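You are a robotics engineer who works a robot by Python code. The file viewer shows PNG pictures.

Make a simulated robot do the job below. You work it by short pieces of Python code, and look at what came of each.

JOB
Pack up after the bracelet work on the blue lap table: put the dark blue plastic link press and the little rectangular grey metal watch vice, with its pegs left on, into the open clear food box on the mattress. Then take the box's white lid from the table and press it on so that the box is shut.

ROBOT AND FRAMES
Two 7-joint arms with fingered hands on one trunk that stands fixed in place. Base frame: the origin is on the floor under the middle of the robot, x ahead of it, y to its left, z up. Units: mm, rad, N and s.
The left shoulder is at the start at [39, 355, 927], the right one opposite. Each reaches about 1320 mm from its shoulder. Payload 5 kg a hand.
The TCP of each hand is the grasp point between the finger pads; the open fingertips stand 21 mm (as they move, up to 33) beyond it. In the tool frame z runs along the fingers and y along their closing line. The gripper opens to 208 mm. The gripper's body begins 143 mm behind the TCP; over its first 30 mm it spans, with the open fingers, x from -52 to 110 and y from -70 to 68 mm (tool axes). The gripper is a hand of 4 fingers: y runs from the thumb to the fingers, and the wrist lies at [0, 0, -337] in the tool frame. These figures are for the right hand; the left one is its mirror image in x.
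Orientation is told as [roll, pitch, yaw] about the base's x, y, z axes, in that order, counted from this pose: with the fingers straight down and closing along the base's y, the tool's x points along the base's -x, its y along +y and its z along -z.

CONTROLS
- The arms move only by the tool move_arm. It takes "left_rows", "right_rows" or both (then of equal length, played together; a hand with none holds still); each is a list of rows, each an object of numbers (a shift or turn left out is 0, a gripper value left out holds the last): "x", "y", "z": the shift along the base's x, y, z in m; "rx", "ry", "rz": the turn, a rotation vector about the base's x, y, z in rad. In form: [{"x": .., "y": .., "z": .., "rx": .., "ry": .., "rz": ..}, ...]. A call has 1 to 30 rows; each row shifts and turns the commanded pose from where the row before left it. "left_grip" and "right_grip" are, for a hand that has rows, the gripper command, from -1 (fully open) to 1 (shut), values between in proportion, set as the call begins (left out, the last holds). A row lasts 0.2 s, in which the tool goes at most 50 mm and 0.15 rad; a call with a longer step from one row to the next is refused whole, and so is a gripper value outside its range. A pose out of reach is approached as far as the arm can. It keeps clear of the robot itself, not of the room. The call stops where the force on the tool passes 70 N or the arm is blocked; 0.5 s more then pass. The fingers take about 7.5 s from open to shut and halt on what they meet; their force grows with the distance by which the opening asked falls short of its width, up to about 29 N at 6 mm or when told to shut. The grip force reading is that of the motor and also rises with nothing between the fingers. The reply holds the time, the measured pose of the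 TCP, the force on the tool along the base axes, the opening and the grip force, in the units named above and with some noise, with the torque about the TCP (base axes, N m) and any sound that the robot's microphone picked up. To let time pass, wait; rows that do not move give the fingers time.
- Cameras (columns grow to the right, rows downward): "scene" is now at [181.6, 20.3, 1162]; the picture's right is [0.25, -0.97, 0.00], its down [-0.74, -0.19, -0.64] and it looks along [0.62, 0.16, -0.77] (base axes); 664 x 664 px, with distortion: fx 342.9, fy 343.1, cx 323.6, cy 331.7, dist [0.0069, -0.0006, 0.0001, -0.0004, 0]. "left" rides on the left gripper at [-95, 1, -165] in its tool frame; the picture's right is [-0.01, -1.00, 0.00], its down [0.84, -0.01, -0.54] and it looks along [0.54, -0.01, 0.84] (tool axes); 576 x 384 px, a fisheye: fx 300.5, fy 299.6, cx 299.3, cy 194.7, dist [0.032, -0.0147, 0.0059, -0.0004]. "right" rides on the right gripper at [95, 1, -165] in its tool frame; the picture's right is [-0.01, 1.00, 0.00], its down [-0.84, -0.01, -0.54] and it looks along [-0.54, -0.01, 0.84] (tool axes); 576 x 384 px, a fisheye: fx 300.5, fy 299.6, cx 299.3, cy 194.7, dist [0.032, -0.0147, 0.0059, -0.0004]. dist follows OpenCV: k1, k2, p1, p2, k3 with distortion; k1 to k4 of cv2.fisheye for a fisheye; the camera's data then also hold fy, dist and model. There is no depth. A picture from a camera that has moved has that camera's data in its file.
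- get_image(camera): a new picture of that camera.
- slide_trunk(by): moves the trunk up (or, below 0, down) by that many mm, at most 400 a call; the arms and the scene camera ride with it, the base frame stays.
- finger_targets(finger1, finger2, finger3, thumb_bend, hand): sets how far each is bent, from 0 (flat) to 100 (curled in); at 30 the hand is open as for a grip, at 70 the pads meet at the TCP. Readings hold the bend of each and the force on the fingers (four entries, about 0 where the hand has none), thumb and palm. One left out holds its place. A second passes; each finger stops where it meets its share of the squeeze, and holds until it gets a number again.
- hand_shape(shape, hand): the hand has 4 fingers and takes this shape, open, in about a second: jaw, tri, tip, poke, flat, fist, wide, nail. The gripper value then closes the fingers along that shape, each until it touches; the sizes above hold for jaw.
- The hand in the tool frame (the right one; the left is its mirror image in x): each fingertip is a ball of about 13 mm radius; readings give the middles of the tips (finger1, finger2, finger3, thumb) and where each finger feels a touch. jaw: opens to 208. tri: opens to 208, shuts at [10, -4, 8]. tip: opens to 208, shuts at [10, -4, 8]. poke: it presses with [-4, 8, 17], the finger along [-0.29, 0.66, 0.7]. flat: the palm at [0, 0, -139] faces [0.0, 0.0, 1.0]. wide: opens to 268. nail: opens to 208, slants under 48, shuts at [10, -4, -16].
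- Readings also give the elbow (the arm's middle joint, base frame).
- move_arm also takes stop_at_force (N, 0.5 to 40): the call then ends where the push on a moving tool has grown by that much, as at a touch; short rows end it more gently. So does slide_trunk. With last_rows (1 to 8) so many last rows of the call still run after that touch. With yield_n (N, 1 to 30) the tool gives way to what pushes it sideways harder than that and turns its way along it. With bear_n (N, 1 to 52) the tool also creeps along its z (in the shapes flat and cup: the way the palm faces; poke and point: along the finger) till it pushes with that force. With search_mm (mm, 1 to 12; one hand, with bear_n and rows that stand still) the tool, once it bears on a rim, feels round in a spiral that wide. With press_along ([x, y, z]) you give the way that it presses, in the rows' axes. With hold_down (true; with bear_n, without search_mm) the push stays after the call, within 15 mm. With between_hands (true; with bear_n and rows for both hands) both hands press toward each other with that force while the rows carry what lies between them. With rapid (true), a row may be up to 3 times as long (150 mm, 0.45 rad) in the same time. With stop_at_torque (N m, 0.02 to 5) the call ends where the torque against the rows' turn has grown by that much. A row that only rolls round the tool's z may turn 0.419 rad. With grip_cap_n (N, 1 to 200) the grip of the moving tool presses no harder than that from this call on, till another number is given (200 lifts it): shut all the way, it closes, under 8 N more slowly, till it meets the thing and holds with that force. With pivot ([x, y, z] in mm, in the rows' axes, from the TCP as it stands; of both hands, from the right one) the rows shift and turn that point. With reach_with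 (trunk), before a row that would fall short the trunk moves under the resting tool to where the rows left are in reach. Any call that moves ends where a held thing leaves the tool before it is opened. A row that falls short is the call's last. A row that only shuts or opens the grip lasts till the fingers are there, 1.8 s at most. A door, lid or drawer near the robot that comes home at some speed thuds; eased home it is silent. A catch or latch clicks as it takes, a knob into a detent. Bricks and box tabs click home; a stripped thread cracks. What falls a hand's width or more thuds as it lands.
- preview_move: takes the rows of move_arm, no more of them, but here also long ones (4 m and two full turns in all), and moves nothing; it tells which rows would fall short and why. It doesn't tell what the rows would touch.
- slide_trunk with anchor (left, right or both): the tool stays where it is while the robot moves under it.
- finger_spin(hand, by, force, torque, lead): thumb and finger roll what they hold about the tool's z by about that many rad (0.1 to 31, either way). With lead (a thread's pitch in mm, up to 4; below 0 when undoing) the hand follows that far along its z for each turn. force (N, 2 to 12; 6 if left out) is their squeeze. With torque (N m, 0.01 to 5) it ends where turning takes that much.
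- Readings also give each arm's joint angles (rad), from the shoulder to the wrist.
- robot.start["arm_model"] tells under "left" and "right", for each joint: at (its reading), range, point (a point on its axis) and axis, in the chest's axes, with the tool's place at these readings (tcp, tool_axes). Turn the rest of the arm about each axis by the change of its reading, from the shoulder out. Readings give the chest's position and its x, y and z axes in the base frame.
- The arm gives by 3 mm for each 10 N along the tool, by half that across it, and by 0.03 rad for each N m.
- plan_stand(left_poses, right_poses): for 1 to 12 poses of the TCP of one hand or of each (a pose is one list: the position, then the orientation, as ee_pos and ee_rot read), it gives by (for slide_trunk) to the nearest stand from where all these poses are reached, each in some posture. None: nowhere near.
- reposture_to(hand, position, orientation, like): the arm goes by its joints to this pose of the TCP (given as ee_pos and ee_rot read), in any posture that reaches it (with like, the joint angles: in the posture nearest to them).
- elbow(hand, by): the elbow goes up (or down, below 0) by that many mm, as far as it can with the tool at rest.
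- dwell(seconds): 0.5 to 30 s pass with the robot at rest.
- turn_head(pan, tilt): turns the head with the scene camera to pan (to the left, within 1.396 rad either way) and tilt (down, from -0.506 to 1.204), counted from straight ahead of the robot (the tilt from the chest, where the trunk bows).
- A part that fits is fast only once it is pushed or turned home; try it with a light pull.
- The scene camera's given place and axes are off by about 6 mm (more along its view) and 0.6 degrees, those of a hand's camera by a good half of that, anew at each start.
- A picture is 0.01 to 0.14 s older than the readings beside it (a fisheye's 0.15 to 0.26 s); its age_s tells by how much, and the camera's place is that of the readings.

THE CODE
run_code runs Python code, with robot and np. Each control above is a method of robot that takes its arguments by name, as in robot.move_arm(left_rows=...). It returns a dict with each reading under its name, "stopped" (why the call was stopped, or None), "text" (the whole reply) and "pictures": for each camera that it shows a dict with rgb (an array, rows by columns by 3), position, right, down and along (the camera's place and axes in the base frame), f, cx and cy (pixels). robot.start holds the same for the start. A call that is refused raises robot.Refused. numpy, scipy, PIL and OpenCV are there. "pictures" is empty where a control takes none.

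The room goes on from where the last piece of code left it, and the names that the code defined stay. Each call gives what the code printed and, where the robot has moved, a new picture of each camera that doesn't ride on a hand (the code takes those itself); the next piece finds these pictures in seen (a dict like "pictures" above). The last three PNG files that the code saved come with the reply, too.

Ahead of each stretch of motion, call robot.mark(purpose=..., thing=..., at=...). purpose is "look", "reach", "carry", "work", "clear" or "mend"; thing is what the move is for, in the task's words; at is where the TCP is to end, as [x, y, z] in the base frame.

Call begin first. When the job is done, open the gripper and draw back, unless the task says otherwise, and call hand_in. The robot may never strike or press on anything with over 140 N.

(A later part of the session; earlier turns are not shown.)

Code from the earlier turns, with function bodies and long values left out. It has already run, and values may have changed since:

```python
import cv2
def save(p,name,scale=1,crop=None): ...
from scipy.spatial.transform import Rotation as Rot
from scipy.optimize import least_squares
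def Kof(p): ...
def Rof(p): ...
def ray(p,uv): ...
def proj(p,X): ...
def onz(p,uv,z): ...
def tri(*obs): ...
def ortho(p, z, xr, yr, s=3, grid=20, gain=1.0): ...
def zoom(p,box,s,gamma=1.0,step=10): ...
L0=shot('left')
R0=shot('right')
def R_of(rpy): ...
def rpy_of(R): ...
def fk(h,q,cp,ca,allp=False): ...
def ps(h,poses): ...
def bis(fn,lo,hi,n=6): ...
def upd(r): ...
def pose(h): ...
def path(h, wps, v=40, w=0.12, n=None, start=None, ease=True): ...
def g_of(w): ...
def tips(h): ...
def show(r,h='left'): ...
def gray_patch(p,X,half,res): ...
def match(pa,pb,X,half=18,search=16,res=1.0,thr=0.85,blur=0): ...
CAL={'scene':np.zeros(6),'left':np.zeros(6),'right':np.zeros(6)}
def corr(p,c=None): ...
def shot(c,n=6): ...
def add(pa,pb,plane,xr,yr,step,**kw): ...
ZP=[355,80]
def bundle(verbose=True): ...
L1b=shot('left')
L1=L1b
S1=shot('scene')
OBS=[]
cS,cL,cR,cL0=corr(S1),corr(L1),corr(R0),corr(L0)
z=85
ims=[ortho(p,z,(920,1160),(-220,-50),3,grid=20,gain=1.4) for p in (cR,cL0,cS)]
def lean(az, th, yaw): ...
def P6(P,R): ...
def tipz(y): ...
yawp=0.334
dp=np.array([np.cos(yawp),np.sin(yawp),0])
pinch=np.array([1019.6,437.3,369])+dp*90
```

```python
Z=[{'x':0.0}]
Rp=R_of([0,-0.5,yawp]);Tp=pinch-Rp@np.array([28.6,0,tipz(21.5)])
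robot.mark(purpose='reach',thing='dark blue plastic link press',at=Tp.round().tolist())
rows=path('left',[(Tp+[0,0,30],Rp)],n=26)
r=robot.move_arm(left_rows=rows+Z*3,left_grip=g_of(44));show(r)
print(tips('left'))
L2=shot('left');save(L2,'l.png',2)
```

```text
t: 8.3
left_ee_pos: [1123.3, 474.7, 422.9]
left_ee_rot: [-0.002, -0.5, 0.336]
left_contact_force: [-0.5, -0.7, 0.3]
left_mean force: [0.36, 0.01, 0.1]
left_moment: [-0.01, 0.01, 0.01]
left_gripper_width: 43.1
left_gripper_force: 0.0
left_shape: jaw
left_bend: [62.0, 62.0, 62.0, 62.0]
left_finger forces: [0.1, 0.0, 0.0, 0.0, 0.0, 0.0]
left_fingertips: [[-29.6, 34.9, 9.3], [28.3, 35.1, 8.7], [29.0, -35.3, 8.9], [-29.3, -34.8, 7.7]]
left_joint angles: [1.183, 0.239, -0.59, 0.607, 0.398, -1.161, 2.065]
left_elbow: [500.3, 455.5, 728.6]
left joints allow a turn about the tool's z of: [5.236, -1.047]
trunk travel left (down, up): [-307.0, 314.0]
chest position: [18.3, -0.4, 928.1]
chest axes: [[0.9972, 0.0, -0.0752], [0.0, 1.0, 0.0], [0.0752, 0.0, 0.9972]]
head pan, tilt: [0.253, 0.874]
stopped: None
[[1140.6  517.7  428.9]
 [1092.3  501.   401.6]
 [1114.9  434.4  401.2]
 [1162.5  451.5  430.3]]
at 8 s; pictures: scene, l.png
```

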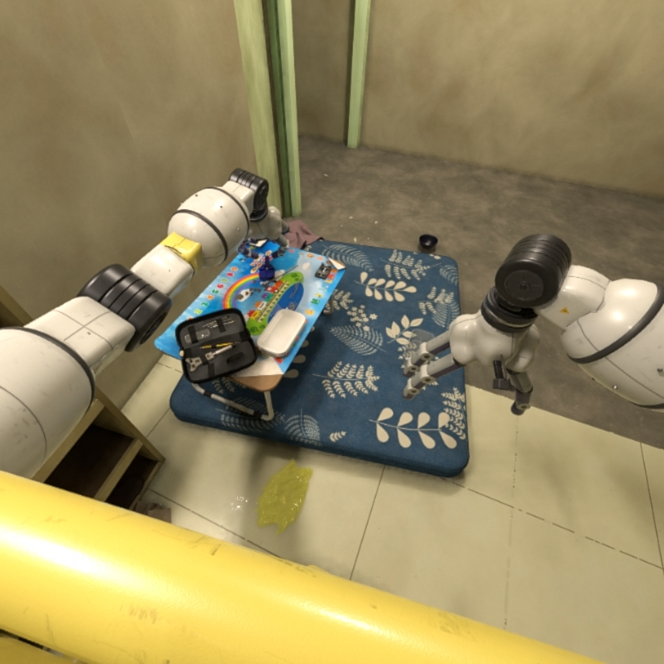

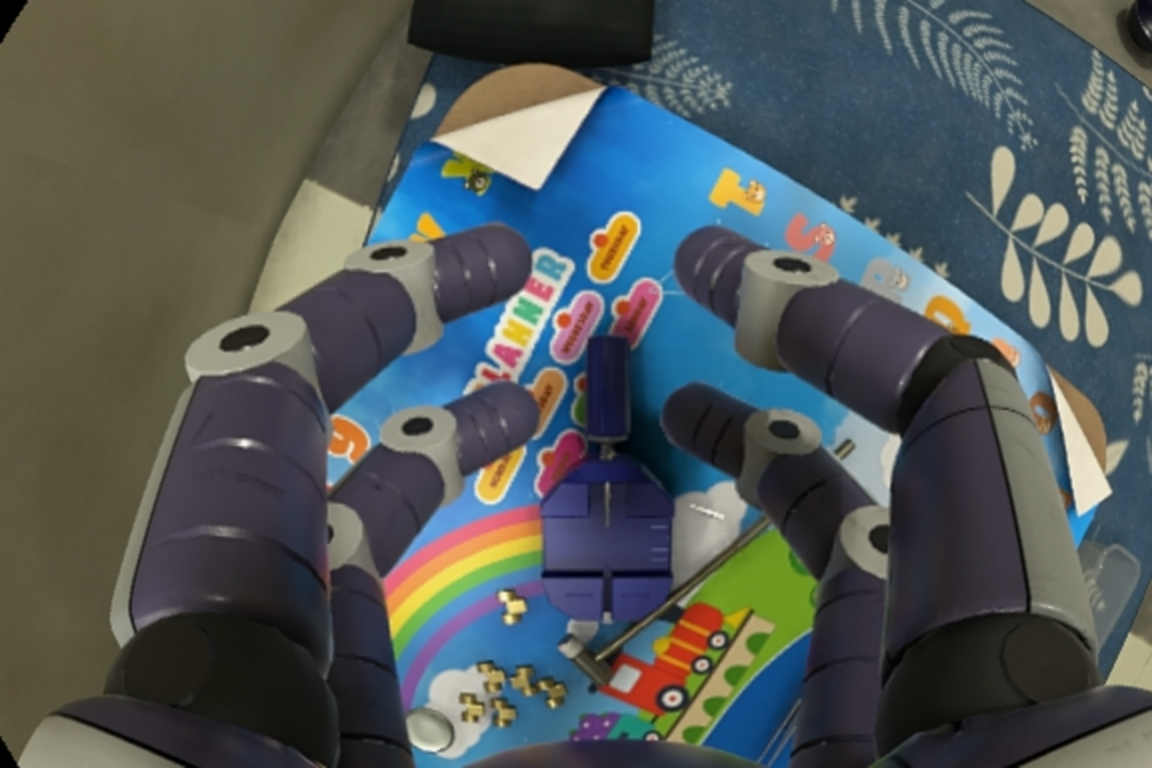

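```python
print(add(L1,L2,0,(900,1240),(260,620),15),add(L2,S1,0,(900,1240),(220,620),25,blur=1.8),add(L2,S1,1,(1000,1700),(-330,650),30,res=2.,blur=1),add(L2,L1,1,(1000,1700),(-330,650),30,res=2.))
bundle()
c2=corr(L2);c1=corr(L1)
def ontool(p,uv,x):
    P,R=p['tcp'];c=corr(p);o=R.T@(c['position']-P);d=R.T@ray(c,uv);return (o+d*(x-o[0])/d[0]).round(1)
for uv,x in [((387,252),-42),((244,338),-42),((792,264),-42),((414,426),16),((783,429),16),((880,538),16)]: print(ontool(L2,np.array(uv)/2-.25,x))
L1['tcp']=(np.array([1029.8,438.0,480.3]),R_of([0.001,-0.422,0.382]))
for uv,x in [((212,275),-42),((153,361),-42),((993,283),-42),((264,440),16),((936,446),16)]: print('open',ontool(L1,np.array(uv)/2-.25,x))
a=ortho(c2,ZP[0]+10,(1000,1150),(410,510),6,grid=10,gain=1.6);b=ortho(c1,ZP[0]+10,(1000,1150),(410,510),6,grid=10,gain=1.4)
save(np.hstack([a,b]),'a.png')
im=zoom(L2,(220,100,390,240),6,0.7)
for t in tips('left'):
    u=proj(c2,t);rr=13/np.linalg.norm(t-c2['position'])*300.5
    cv2.circle(im,(int((u[0]-220+.5)*6),int((u[1]-100+.5)*6)),int(rr*6),(0,255,0),1)
save(im,'b.png')
```

```text
53 16 86 59
scene [ 0.8545 -0.8552 -5.1602  0.0032  0.0065 -0.0052] [1.9798 1.8542 2.4219 0.0014 0.0017 0.0016]
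left [-1.1627 -0.1645 -0.5466 -0.0015 -0.002   0.0041] [1.579  1.1714 1.4126 0.0011 0.0011 0.0016]
right [-0.2408  1.3919 -1.3207 -0.0033  0.0007  0.0048] [1.7759 1.7258 1.5625 0.0014 0.0018 0.0017]
planes [356.29455102  84.69508994] [1.94870717 2.61228557]
[0.36, 0.15, 0.18, 0.07, 0.07, 0.08, 0.18, 0.25, 0.07, 0.05]
[-42.   64.1  -8.5]
[-42.   82.2 -59.9]
[-42.  -48.  -16.2]
[ 16.   63.5 -12.4]
[ 16.  -56.2 -12.5]
[ 16.  -71.9 -62.4]
open [-42.  114.9 -22.5]
open [-42.   99.5 -72.2]
open [ -42.  -111.8  -22.6]
open [ 16.  113.1 -24.3]
open [  16.  -109.3  -24.7]
at 8 s; pictures: a.png, b.png
```

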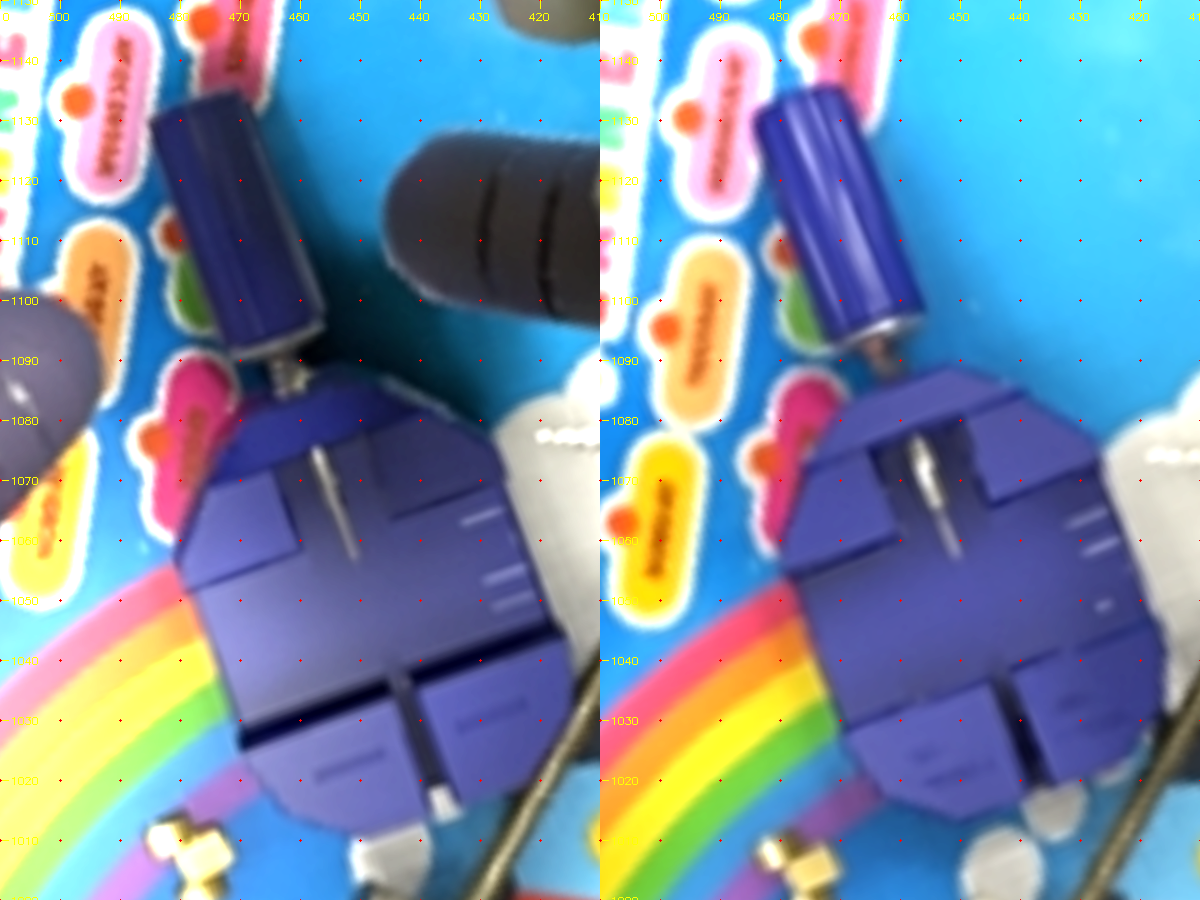

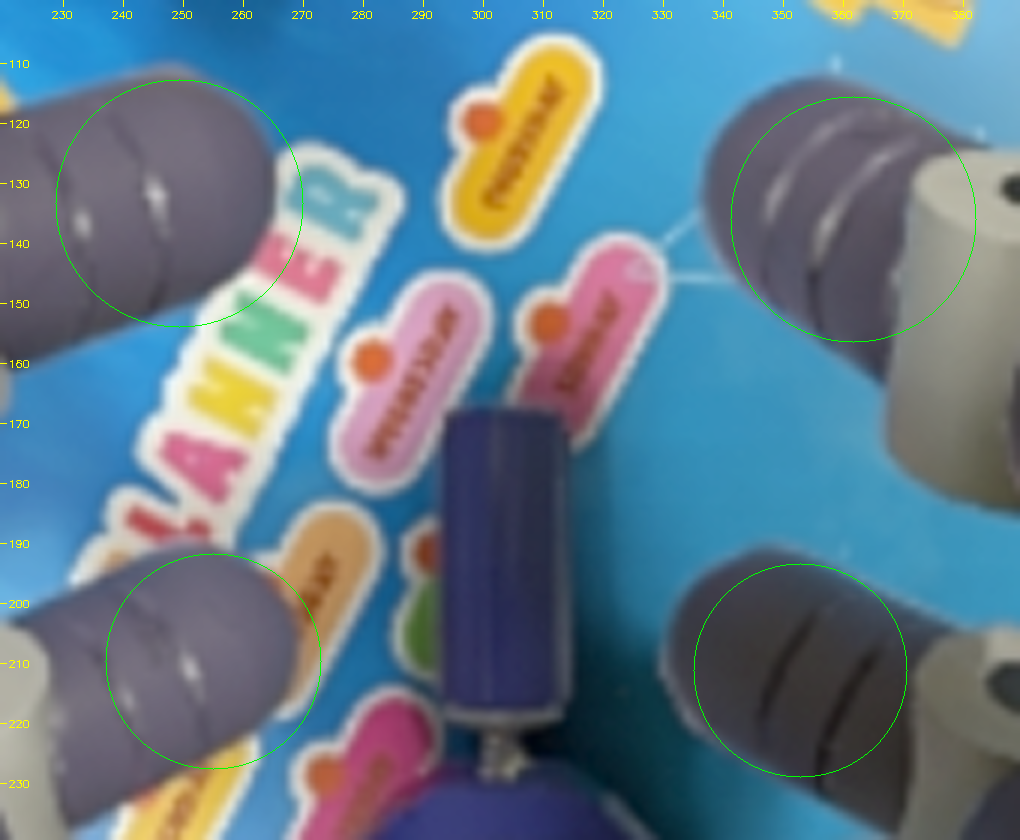

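```python
def tipover(p,box,s,tp=None,g=0.7):
    c=corr(p);P,R=p['tcp'];im=zoom(p,box,s,g)
    for t in (p['tips'] if tp is None else tp)@R.T+P:
        d=t-c['position'];D=np.linalg.norm(d);d/=D;e1=np.cross(d,[1,0,0.1]);e1/=np.linalg.norm(e1);e2=np.cross(d,e1)
        a=np.linspace(0,2*np.pi,60);u=proj(c,t+13*(np.outer(np.cos(a),e1)+np.outer(np.sin(a),e2)))
        cv2.polylines(im,[((u-box[:2]+.5)*s).astype(np.int32)],True,(0,255,0),1)
    return im
TIPOBS=[(L2,tips('left'),proj(c2,tips('left'))+np.array([[-4,-1.2],[-4,-1.2],[-5,-2.2],[-5,-2.8]]))]
def bundle():
    groups={}
    for o in OBS: groups.setdefault((id(o[0]),id(o[2]),o[4]),[]).append(o)
    G=[(g[0][0],np.array([o[1] for o in g]),g[0][2],np.array([o[3] for o in g]),g[0][4]) for g in groups.values() if len(g)>1]
    views={}
    for g in G:
        for p in (g[0],g[2]): views.setdefault(id(p),(len(views),p))
    names=['scene','left','right']
    def cam(p,x):
        i=names.index(p['cam']);k=20+6*views[id(p)][0]
        return corr(p,x[6*i:6*i+6]+x[k:k+6])
    def res(x,parts=False):
        out=[]
        for pa,ua,pb,ub,pl in G:
            X=onz(cam(pa,x),ua,x[18+pl]);e=(proj(cam(pb,x),X)-ub).ravel()/0.4
            out.append(e if parts else np.sign(e)*np.sqrt(4*np.log1p(e*e/4)))
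        if parts: return out
        for p,X,u in TIPOBS:
            i=names.index(p['cam']);out.append((proj(corr(p,x[6*i:6*i+6]),X)-u).ravel()/0.8)
        for pl,z,sd in ZOBS: out.append([(x[18+pl]-z)/sd])
        out.append(x[:6]/np.array([4,4,6,.007,.007,.007]));out.append(x[6:12]/np.array([2.2,2.2,3.3,.004,.004,.004]));out.append(x[12:18]/np.array([2.2,2.2,3.3,.004,.004,.004]))
        out.append((x[20:].reshape(-1,6)/np.array([.5,.5,.5,.001,.001,.001])).ravel())
        return np.concatenate(out)
    x0=np.r_[CAL['scene'],CAL['left'],CAL['right'],ZP,np.zeros(6*len(views))]
    s=least_squares(res,x0,x_scale=np.r_[np.tile([1,1,1,.002,.002,.002],3),1,1,np.tile([1,1,1,.002,.002,.002],len(views))])
    sd=np.sqrt(np.diag(np.linalg.inv(s.jac.T@s.jac)))
    for i,n in enumerate(names):
        CAL[n]=s.x[6*i:6*i+6];print(n,CAL[n].round(4),sd[6*i:6*i+6].round(4))
    for k,p in views.values(): p['dv']=s.x[20+6*k:26+6*k]
    ZP[:]=s.x[18:20];print('planes',s.x[18:20],sd[18:20]);print([round(float(np.median(np.abs(e))*.4),2) for e in res(s.x,True)])
ZOBS=[]
bundle()
L1['tips']=np.array(robot.start['left_fingertips'])
save(tipover(L2,(220,100,390,240),6),'b.png')
save(np.hstack([tipover(L1,(100,105,180,235),6),tipover(L1,(420,105,500,235),6)]),'c.png')
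c2=corr(L2);c1=corr(L1)
print('handle end',tri((c2,(304,167.5)),(c1,(304.5,61))),'pin tip',tri((c1,(300.5,139.5)),(c2,(303.7,263))))
for z in (366,368): print(z,onz(c2,[(293.5,175),(314.5,175),(293,214),(314.5,214)],z))
```

```text
scene [ 2.4864 -1.6154 -4.9593  0.0033  0.0072 -0.0045] [1.7351 1.6705 2.414  0.0014 0.0016 0.0016]
left [ 1.8039  1.1328 -1.7347 -0.0017 -0.0022  0.0051] [0.3386 0.3403 0.897  0.0011 0.001  0.0015]
right [-1.3957  2.0897 -2.4578 -0.0035 -0.      0.0055] [1.5895 1.5253 1.3089 0.0014 0.0017 0.0016]
planes [358.23604416  87.27529361] [1.25799193 1.83237191]
[0.36, 0.15, 0.19, 0.07, 0.07, 0.08, 0.18, 0.25, 0.07, 0.05]
handle end (array([1133.1,  474.4,  372. ]), [[0.2, -0.0], [-0.1, 0.0]]) pin tip (array([1057.2,  447.5,  369.3]), [[-0.1, 0.0], [0.1, -0.0]])
366 [[1124.4142415   480.5426399   366.        ]
 [1130.2708559   464.13946058  366.        ]
 [1093.49960235  470.01721172  366.        ]
 [1099.51622061  453.05142342  366.        ]]
368 [[1124.43549201  480.52445345  368.        ]
 [1130.24510815  464.25290664  368.        ]
 [1093.76893718  470.08348991  368.        ]
 [1099.73727319  453.25384896  368.        ]]
at 8 s; pictures: b.png, c.png
```

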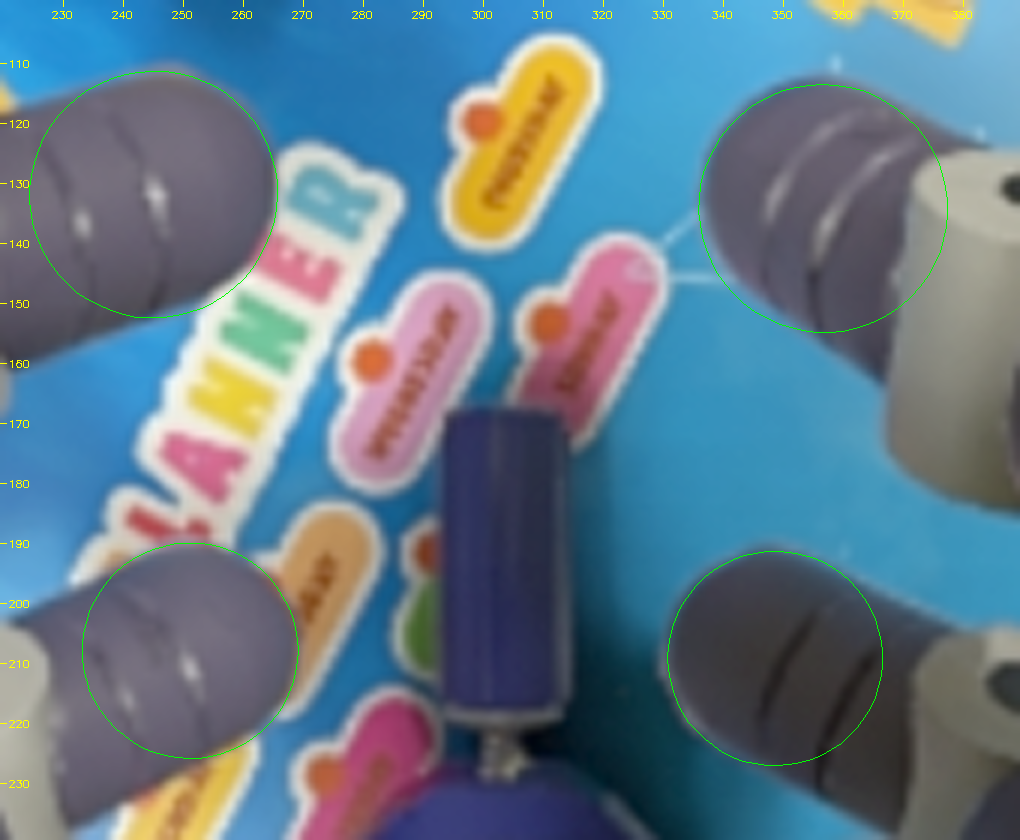

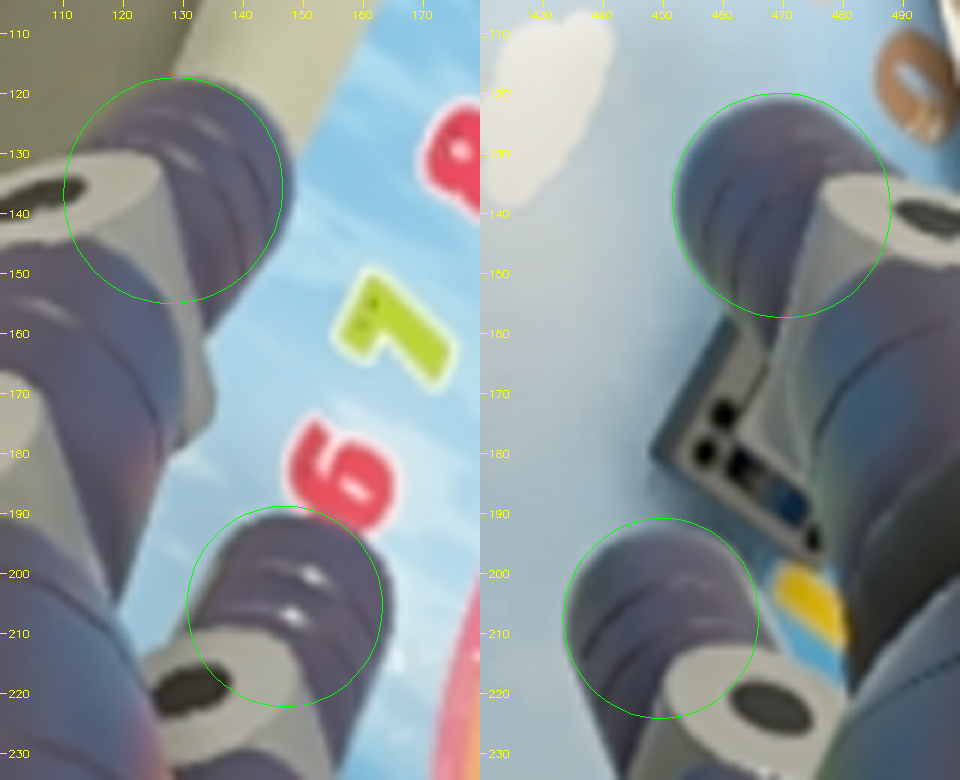

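```python
P,R=L1['tcp'];X=L1['tips']@R.T+P
TIPOBS.append((L1,X,proj(corr(L1),X)+np.array([[1.5,1],[1.5,1.5],[0.3,1.5],[0.7,1]])))
bundle()
h=onz(corr(L2),[(304,175),(303.7,214)],367);print(h)
tgt=h[1]+dp*8
cur=tips('left')[1:3].mean(0);d=tgt-cur;print(d)
rows=[dict(x=d[0]/5000,y=d[1]/5000,z=-0.005) for i in range(5)]+[dict(z=-0.003)]+[dict(z=-0.001)]*7
r=robot.move_arm(left_rows=rows,left_grip=g_of(28),stop_at_force=2.5);show(r);print(tips('left'))
```

```text
scene [ 2.3304 -1.8982 -4.9397  0.0034  0.007  -0.0044] [1.6638 1.5704 2.4092 0.0014 0.0016 0.0015]
left [ 1.5601  0.7959 -2.14   -0.0015 -0.0025  0.005 ] [0.3103 0.284  0.4869 0.001  0.001  0.0013]
right [-1.0902  2.3045 -2.358  -0.0036  0.0001  0.0056] [1.5589 1.3996 1.2347 0.0014 0.0017 0.0015]
planes [358.48139238  87.38005139] [0.92042128 1.55056513]
[0.36, 0.15, 0.2, 0.07, 0.07, 0.08, 0.18, 0.25, 0.07, 0.05]
[[1127.60776018  472.80894274  367.        ]
 [1096.84887466  462.07260583  367.        ]]
[  0.80678351  -3.00479741 -34.4       ]
t: 10.2
left_ee_pos: [1125.7, 472.8, 397.8]
left_ee_rot: [-0.004, -0.496, 0.335]
left_contact_force: [-0.3, -1.7, 0.7]
left_moment: [0.01, 0.02, -0.01]
left_gripper_width: 28.6
left_gripper_force: 0.0
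left_shape: jaw
left_bend: [65.0, 65.0, 65.0, 64.0]
left_finger forces: [0.0, 0.5, 0.0, 0.0, 0.1, 0.0]
left_fingertips: [[-28.8, 26.3, 8.3], [29.1, 26.3, 8.5], [29.0, -27.0, 8.5], [-29.3, -26.9, 8.1]]
left_touch: [-, [37.2, 23.9, 22.9], -, -]
left_joint angles: [1.187, 0.213, -0.586, 0.539, 0.387, -1.107, 2.056]
left_elbow: [503.7, 442.1, 733.6]
left joints allow a turn about the tool's z of: [5.236, -1.047]
trunk travel left (down, up): [-306.0, 315.0]
chest position: [18.3, -0.4, 928.1]
chest axes: [[0.9972, 0.0, -0.0752], [0.0, 1.0, 0.0], [0.0752, 0.0, 0.9972]]
head pan, tilt: [0.253, 0.874]
stopped in row 7 (left hand): the force on the tool changed by as much as was asked; the commanded pose now lies on the row's line, as far along as the tool got
stopped: stopped in row 7 (left hand): the force on the tool changed by as much as was asked; the commanded pose now lies on the row's line, as far along as the tool got
[[1144.8  507.2  404.1]
 [1096.8  490.5  376.4]
 [1114.3  440.2  376.6]
 [1162.5  457.1  404.7]]
at 10 s; pictures: scene
```

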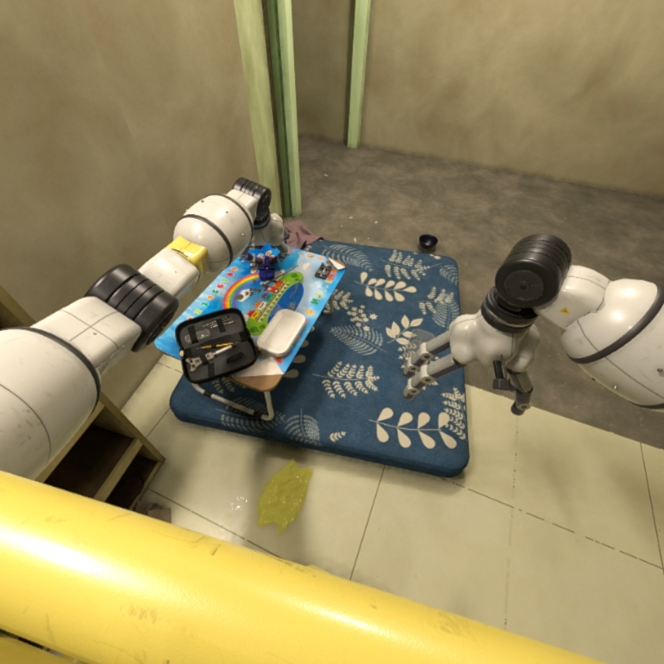

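```python
r=robot.dwell(seconds=0.5);show(r);print(tips('left'))
L3=shot('left');save(tipover(L3,(200,90,410,290),5),'b.png')
```

```text
t: 10.7
left_ee_pos: [1124.0, 473.1, 397.8]
left_ee_rot: [-0.002, -0.498, 0.335]
left_contact_force: [1.1, 0.0, -0.5]
left_mean force: [-0.55, -0.06, 0.35]
left_moment: [-0.02, 0.01, 0.01]
left_gripper_width: 28.6
left_gripper_force: 0.0
left_shape: jaw
left_bend: [65.0, 65.0, 65.0, 64.0]
left_finger forces: [0.0, 0.5, 0.0, 0.0, 0.0, 0.0]
left_fingertips: [[-28.8, 26.3, 8.3], [29.0, 26.6, 7.6], [29.0, -27.0, 8.5], [-29.3, -26.9, 8.1]]
left_touch: [-, [37.4, 23.2, 22.9], -, -]
left_joint angles: [1.185, 0.216, -0.585, 0.543, 0.387, -1.108, 2.056]
left_elbow: [502.7, 444.7, 732.1]
trunk travel left (down, up): [-306.0, 315.0]
chest position: [18.3, -0.4, 928.1]
chest axes: [[0.9972, 0.0, -0.0752], [0.0, 1.0, 0.0001], [0.0752, -0.0001, 0.9972]]
head pan, tilt: [0.253, 0.874]
stopped: None
[[1143.   507.6  404.2]
 [1094.7  491.   377.2]
 [1112.6  440.5  376.5]
 [1160.8  457.4  404.7]]
at 11 s; pictures: scene, b.png
```

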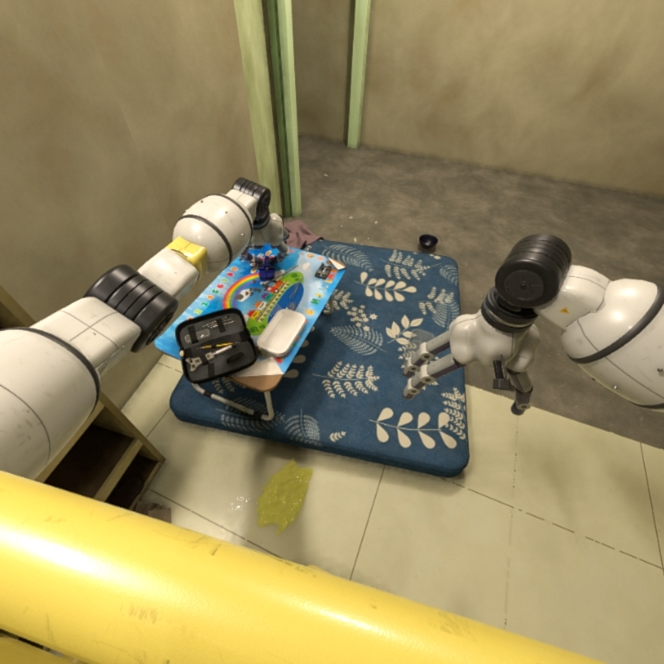

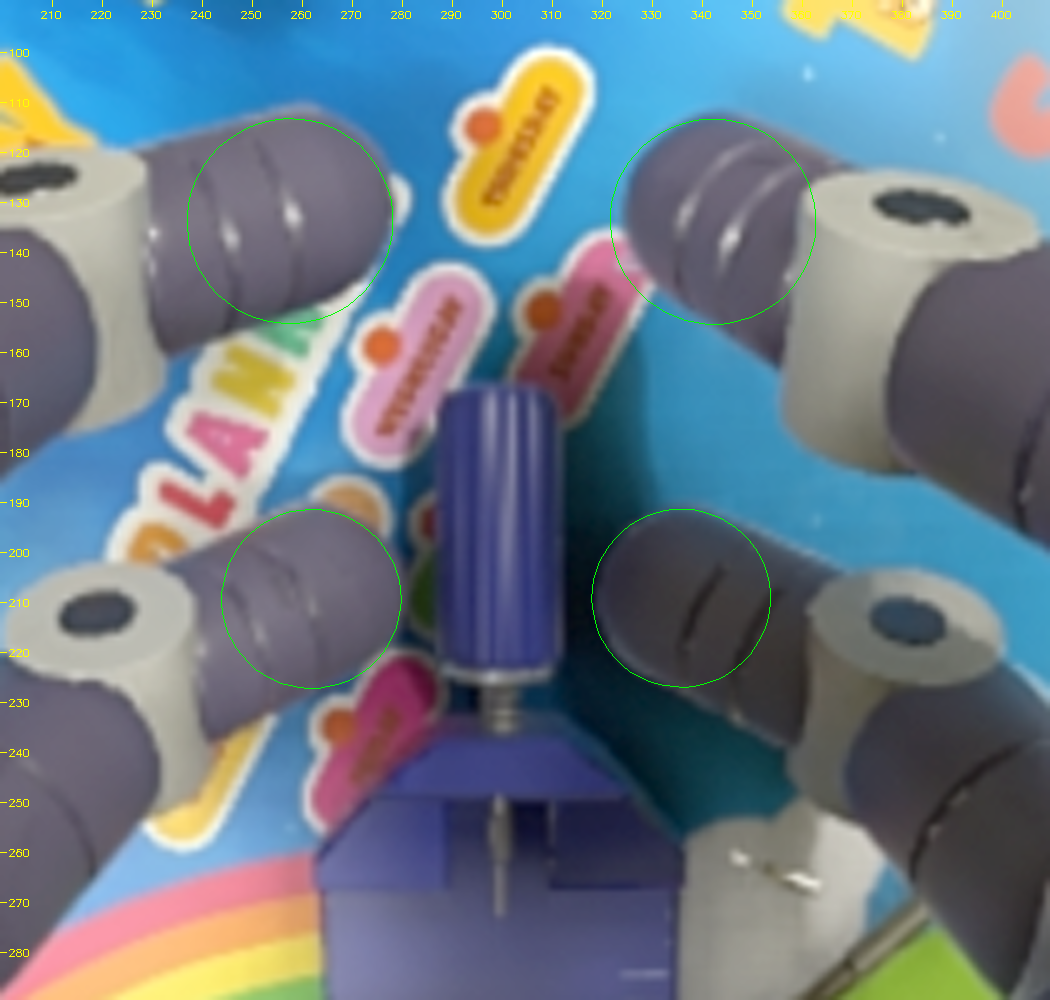

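```python
r=robot.move_arm(left_rows=Z*4,left_grip=1);show(r);print(tips('left'))
L4=shot('left');save(tipover(L4,(200,90,410,330),4),'b.png')
```

```text
t: 12.6
left_ee_pos: [1124.0, 472.9, 397.9]
left_ee_rot: [-0.002, -0.498, 0.335]
left_contact_force: [0.0, 0.1, -0.2]
left_mean force: [-0.02, 0.13, 0.45]
left_moment: [-0.01, 0.02, 0.02]
left_gripper_width: 6.4
left_gripper_force: 2.8
left_shape: jaw
left_bend: [70.0, 67.0, 67.0, 70.0]
left_finger forces: [0.0, 2.6, 2.6, 0.0, 0.1, 0.0]
left_fingertips: [[-29.1, 11.3, 7.6], [29.0, 19.8, 7.8], [29.4, -20.1, 8.1], [-29.6, -12.3, 7.5]]
left_touch: [-, [31.3, 9.2, 11.5], [30.7, -9.2, 10.5], -]
left_joint angles: [1.185, 0.216, -0.585, 0.543, 0.387, -1.108, 2.056]
left_elbow: [502.7, 444.7, 732.1]
left joints allow a turn about the tool's z of: [5.236, -1.047]
trunk travel left (down, up): [-306.0, 315.0]
chest position: [18.3, -0.4, 928.1]
chest axes: [[0.9972, 0.0, -0.0752], [0.0, 1.0, 0.0], [0.0752, 0.0, 0.9972]]
head pan, tilt: [0.253, 0.874]
stopped: None
[[1147.9  493.2  405.1]
 [1097.   484.4  377.2]
 [1109.9  446.7  376.8]
 [1156.   471.   405.5]]
at 13 s; pictures: scene, b.png
```

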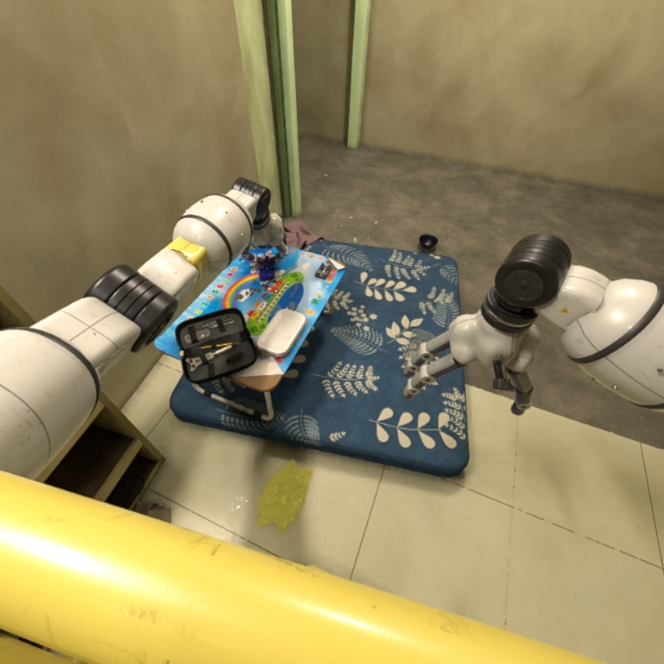

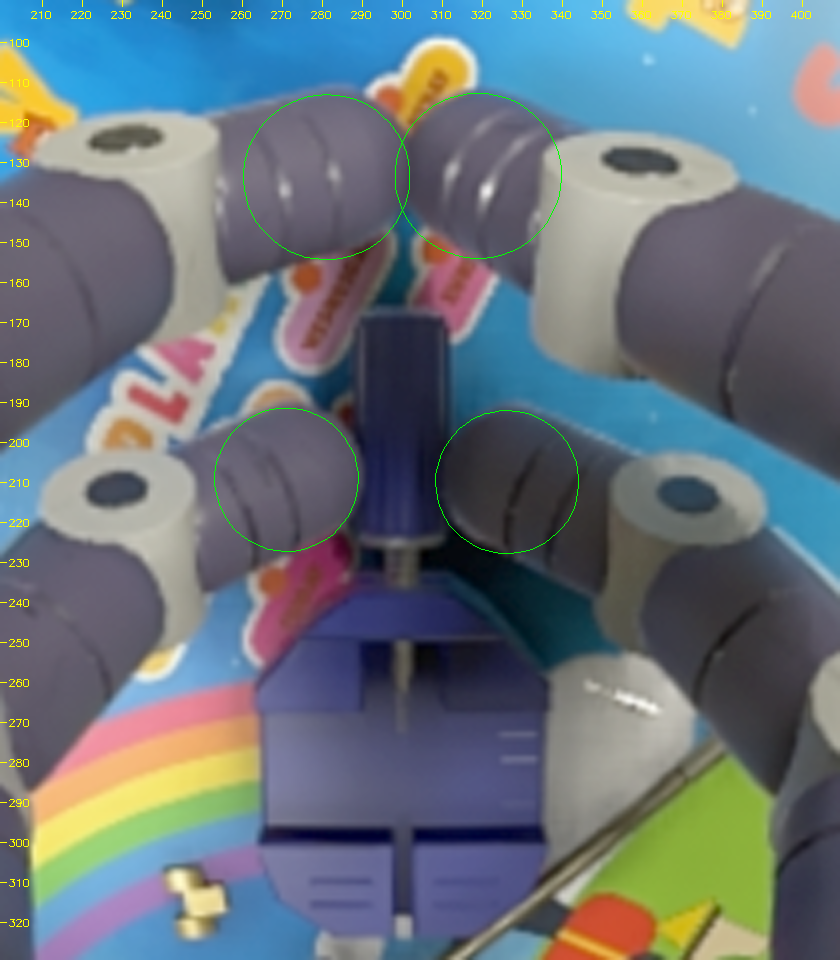

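```python
def brief(r,h='left'):
    upd(r)
    for hh in ([h] if h!='both' else ['left','right']):
        print('t',r['t'],{k[len(hh)+1:]:r[k] for k in r if k.startswith(hh+'_') and k[len(hh)+1:] in('ee_pos','ee_rot','contact_force','mean force','moment','gripper_width','gripper_force','bend','finger forces','touch','elbow','joint angles','fingertips')})
    ex=[l for l in r['text'].split('\n') if not l.startswith(('left_','right_','t:','chest axes','head pan','left joints','right joints'))]
    print(ex)
r=robot.dwell(seconds=1.0);brief(r)
```

```text
t 16.4 {'ee_pos': [1124.0, 472.9, 397.9], 'ee_rot': [-0.002, -0.498, 0.335], 'contact_force': [0.4, 0.3, 0.7], 'mean force': [-0.07, 0.04, 0.39], 'moment': [0.04, 0.0, -0.03], 'gripper_width': 6.4, 'gripper_force': 3.3, 'bend': [70.0, 67.0, 67.0, 70.0], 'finger forces': [0.0, 2.7, 2.7, 0.0, 0.1, 0.0], 'fingertips': [[-29.1, 11.3, 7.6], [29.0, 19.8, 7.8], [29.4, -20.1, 8.1], [-29.6, -12.3, 7.5]], 'touch': [None, [31.2, 9.6, 10.9], [31.4, -8.6, 11.9], None], 'joint angles': [1.185, 0.216, -0.585, 0.543, 0.387, -1.107, 2.056], 'elbow': [502.7, 444.7, 732.1]}
['trunk travel left (down, up): [-306.0, 315.0]', 'chest position: [18.3, -0.4, 928.1]']
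at 16 s; pictures: scene
```

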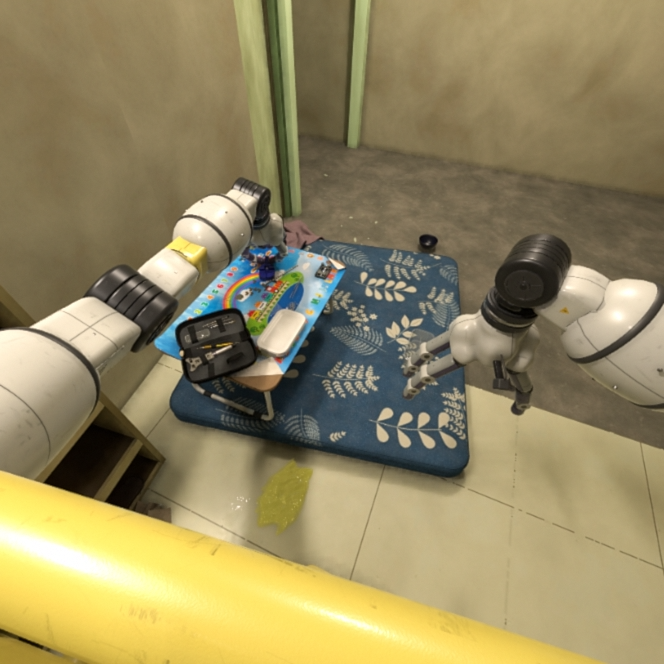

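```python
r=robot.finger_targets(finger2=78,finger3=78,hand='left');brief(r);print(tips('left'))
L4=shot('left');save(tipover(L4,(200,90,410,330),4),'b.png')
```

```text
t 19.3 {'ee_pos': [1124.1, 472.9, 397.7], 'ee_rot': [-0.002, -0.498, 0.335], 'contact_force': [-0.2, -0.3, -0.2], 'mean force': [-0.04, 0.16, 0.09], 'moment': [-0.02, 0.03, 0.0], 'gripper_width': 8.2, 'gripper_force': 7.9, 'bend': [70.0, 68.0, 68.0, 70.0], 'finger forces': [0.1, 8.0, 8.0, 0.0, 0.1, 0.1], 'fingertips': [[-29.1, 11.3, 7.6], [28.6, 18.5, 7.9], [29.5, -19.2, 8.3], [-29.6, -12.3, 7.5]], 'touch': [None, [30.7, 9.1, 10.4], [30.6, -8.4, 10.3], None], 'joint angles': [1.185, 0.216, -0.585, 0.543, 0.387, -1.107, 2.056], 'elbow': [502.7, 444.7, 732.1]}
['trunk travel left (down, up): [-306.0, 315.0]', 'chest position: [18.4, -0.4, 928.1]']
[[1148.   493.2  404.9]
 [1097.9  483.3  377.1]
 [1109.7  447.5  376.4]
 [1156.1  471.   405.3]]
at 19 s; pictures: scene, b.png
```

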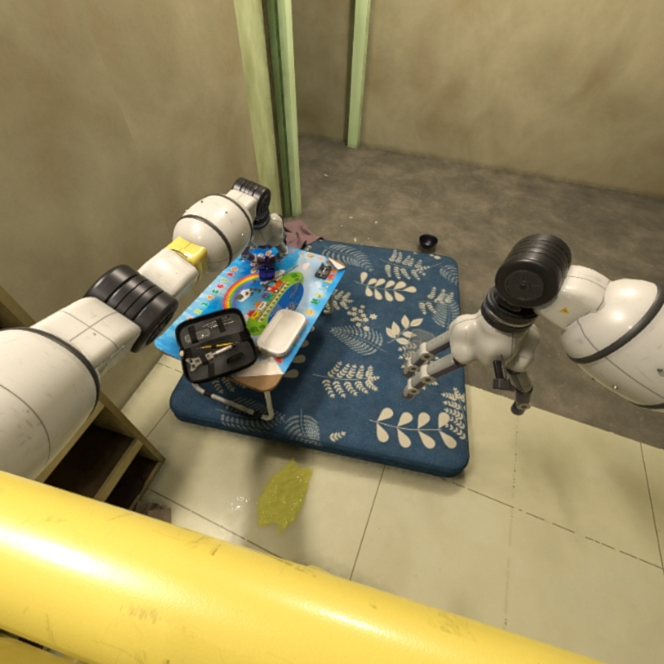

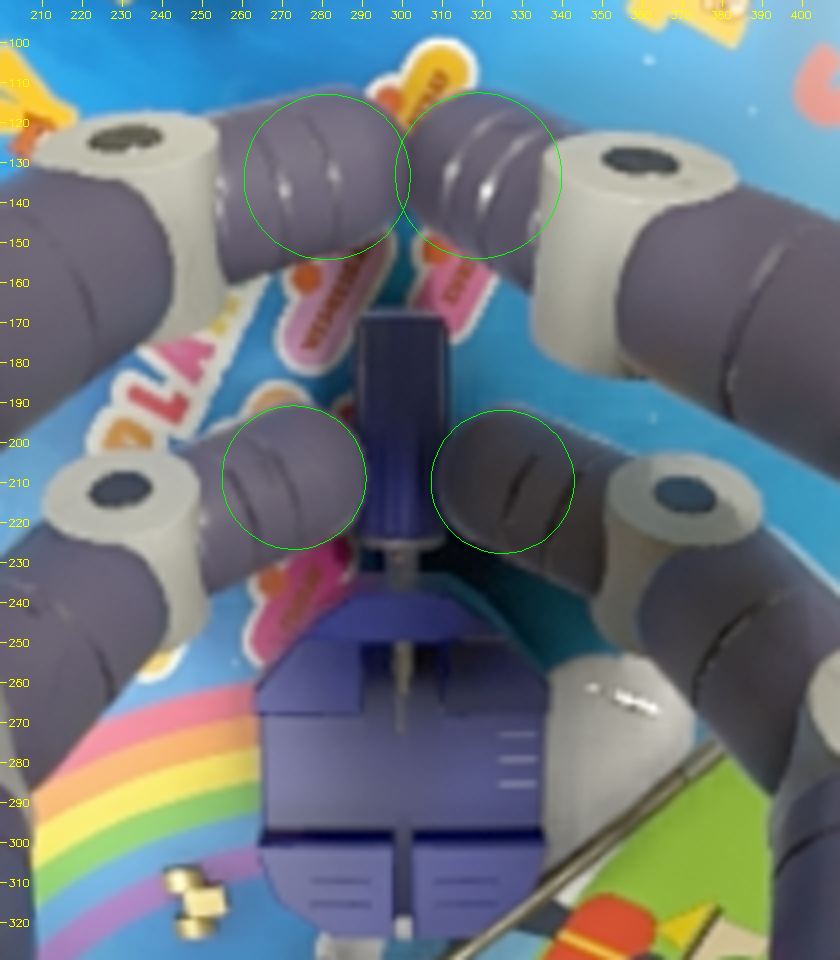

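```python
robot.mark(purpose='carry',thing='dark blue plastic link press',at=[1075,-142,165])
rows=[dict(z=z/1000) for z in (3,5,8,10,12,12,8,4)]
r=robot.move_arm(left_rows=rows+Z*2);brief(r);print(tips('left'))
L5=shot('left');save(L5,'b.png',2)
```

```text
t 21.5 {'ee_pos': [1124.0, 473.2, 461.6], 'ee_rot': [-0.002, -0.498, 0.335], 'contact_force': [-0.5, 0.5, -0.3], 'mean force': [0.01, 0.4, -0.09], 'moment': [0.0, -0.04, 0.01], 'gripper_width': 8.2, 'gripper_force': 8.1, 'bend': [70.0, 68.0, 68.0, 70.0], 'finger forces': [0.0, 7.9, 7.9, 0.0, 0.0, 0.0], 'fingertips': [[-29.1, 11.3, 7.6], [28.6, 18.5, 7.9], [29.5, -19.2, 8.3], [-29.6, -12.3, 7.5]], 'touch': [None, [31.4, 9.4, 10.5], [31.2, -9.2, 9.7], None], 'joint angles': [1.196, 0.248, -0.564, 0.668, 0.384, -1.23, 2.065], 'elbow': [500.7, 462.7, 739.2]}
['trunk travel left (down, up): [-306.0, 315.0]', 'chest position: [18.4, -0.4, 928.1]']
[[1147.9  493.5  468.8]
 [1097.8  483.6  441. ]
 [1109.6  447.8  440.3]
 [1156.   471.3  469.2]]
at 21 s; pictures: scene, b.png
```

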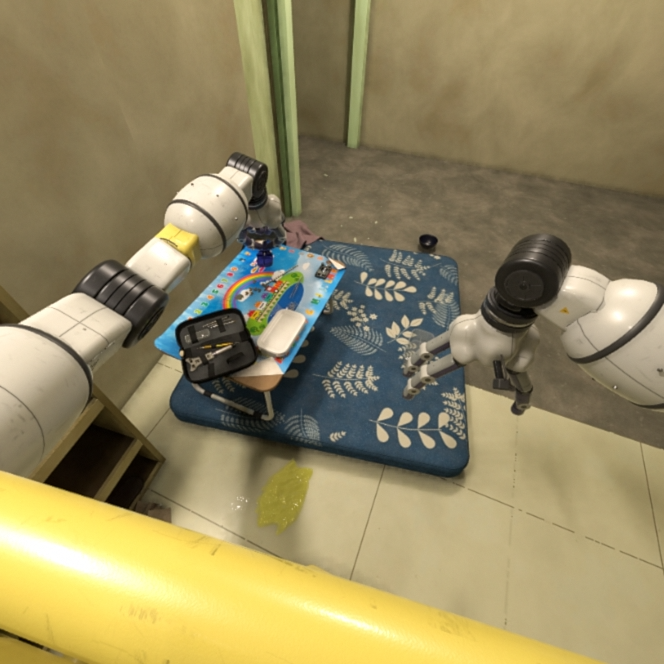

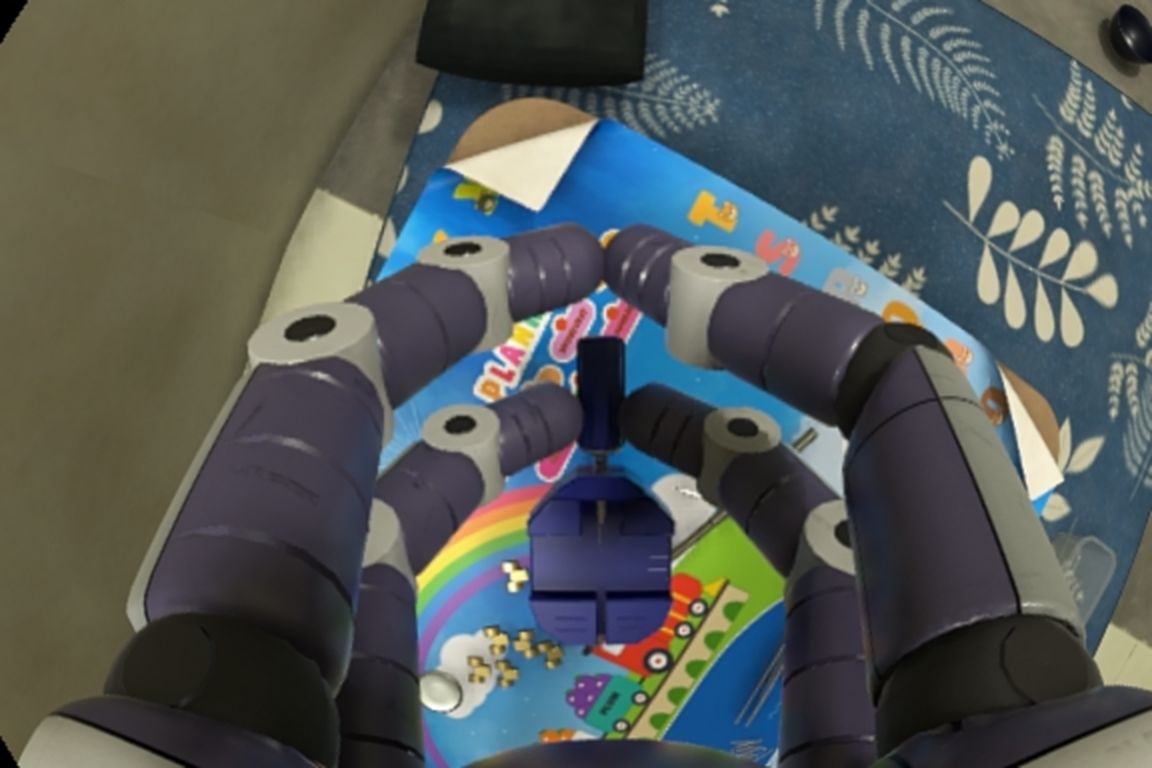

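```python
yb=-0.15
lw=[((1090,180,495),R_of([0,-0.66,0.1])),((1048,-140,460),R_of([0,-0.9,yb]))]
lrows=path('left',lw,v=32);n=len(lrows)
rrows=path('right',[((950,-360,470),R_of([0,-0.25,1.15]))],n=14)+Z*(n-14)
print(n);print(robot.preview_move(left_rows=lrows,right_rows=rrows)['text'])
```

```text
22
every row is in reach
left fingertips at the last pose, as now bent (base frame): [[1074.0, -133.0, 477.0], [1040.0, -119.0, 432.0], [1034.0, -157.0, 432.0], [1070.0, -155.0, 478.0]]
right fingertips at the last pose, as now bent (base frame): [[833.0, -335.0, 454.0], [856.0, -284.0, 469.0], [1068.0, -378.0, 469.0], [1046.0, -430.0, 455.0]]
at 21 s; pictures: scene
```

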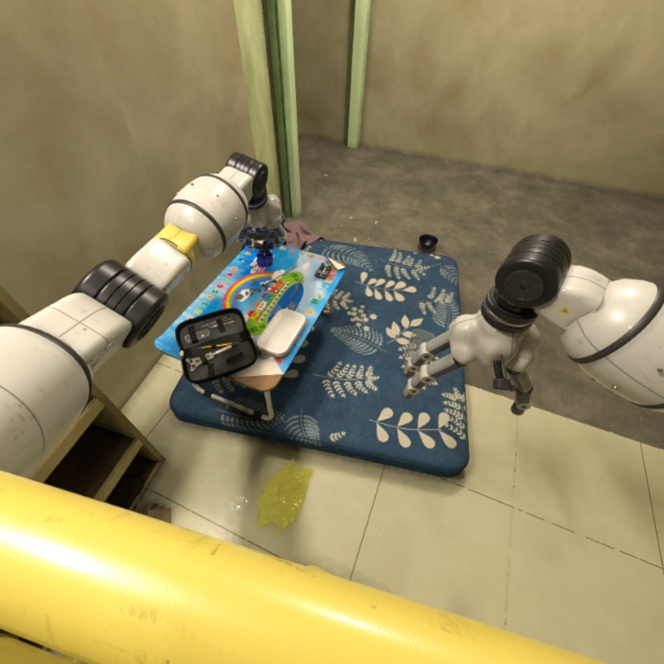

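```python
r=robot.move_arm(left_rows=lrows+Z*2,right_rows=rrows+Z*2);brief(r,'both')
L6=shot('left');R6=shot('right');S6=shot('scene');save(L6,'l.png',2);save(R6,'r.png',2)
```

```text
t 26.3 {'ee_pos': [1049.4, -141.0, 459.5], 'ee_rot': [0.0, -0.9, -0.153], 'contact_force': [0.1, 0.0, -0.2], 'mean force': [-0.45, -0.79, -0.31], 'moment': [-0.01, -0.04, -0.02], 'gripper_width': 8.3, 'gripper_force': 7.7, 'bend': [70.0, 68.0, 68.0, 70.0], 'finger forces': [0.0, 7.9, 7.8, 0.0, 0.0, 0.0], 'fingertips': [[-29.1, 11.3, 7.6], [28.6, 18.5, 7.9], [29.5, -19.2, 8.3], [-29.6, -12.3, 7.5]], 'touch': [None, [31.0, 9.4, 11.2], [30.8, -8.4, 9.6], None], 'joint angles': [1.011, -0.194, -0.906, 0.904, -0.017, -0.988, 2.398], 'elbow': [449.8, 228.3, 651.3]}
t 26.3 {'ee_pos': [947.9, -358.8, 471.7], 'ee_rot': [0.003, -0.253, 1.151], 'contact_force': [0.4, -0.3, -0.3], 'mean force': [-0.07, -0.08, 0.24], 'moment': [0.0, -0.01, 0.03], 'gripper_width': 207.8, 'gripper_force': 0.0, 'bend': [30.0, 30.0, 30.0, 30.0], 'finger forces': [0.0, 0.0, 0.0, 0.0, 0.0, 0.0], 'fingertips': [[29.9, 116.0, 9.5], [-28.6, 116.7, 9.3], [-29.6, -115.8, 8.7], [28.7, -116.6, 7.6]], 'joint angles': [1.302, 0.548, -1.147, 1.031, -1.772, 1.435, 0.824], 'elbow': [470.2, -594.5, 788.1]}
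['trunk travel left (down, up): [-306.0, 315.0]', 'chest position: [18.3, -0.4, 928.5]']
at 26 s; pictures: scene, l.png, r.png
```

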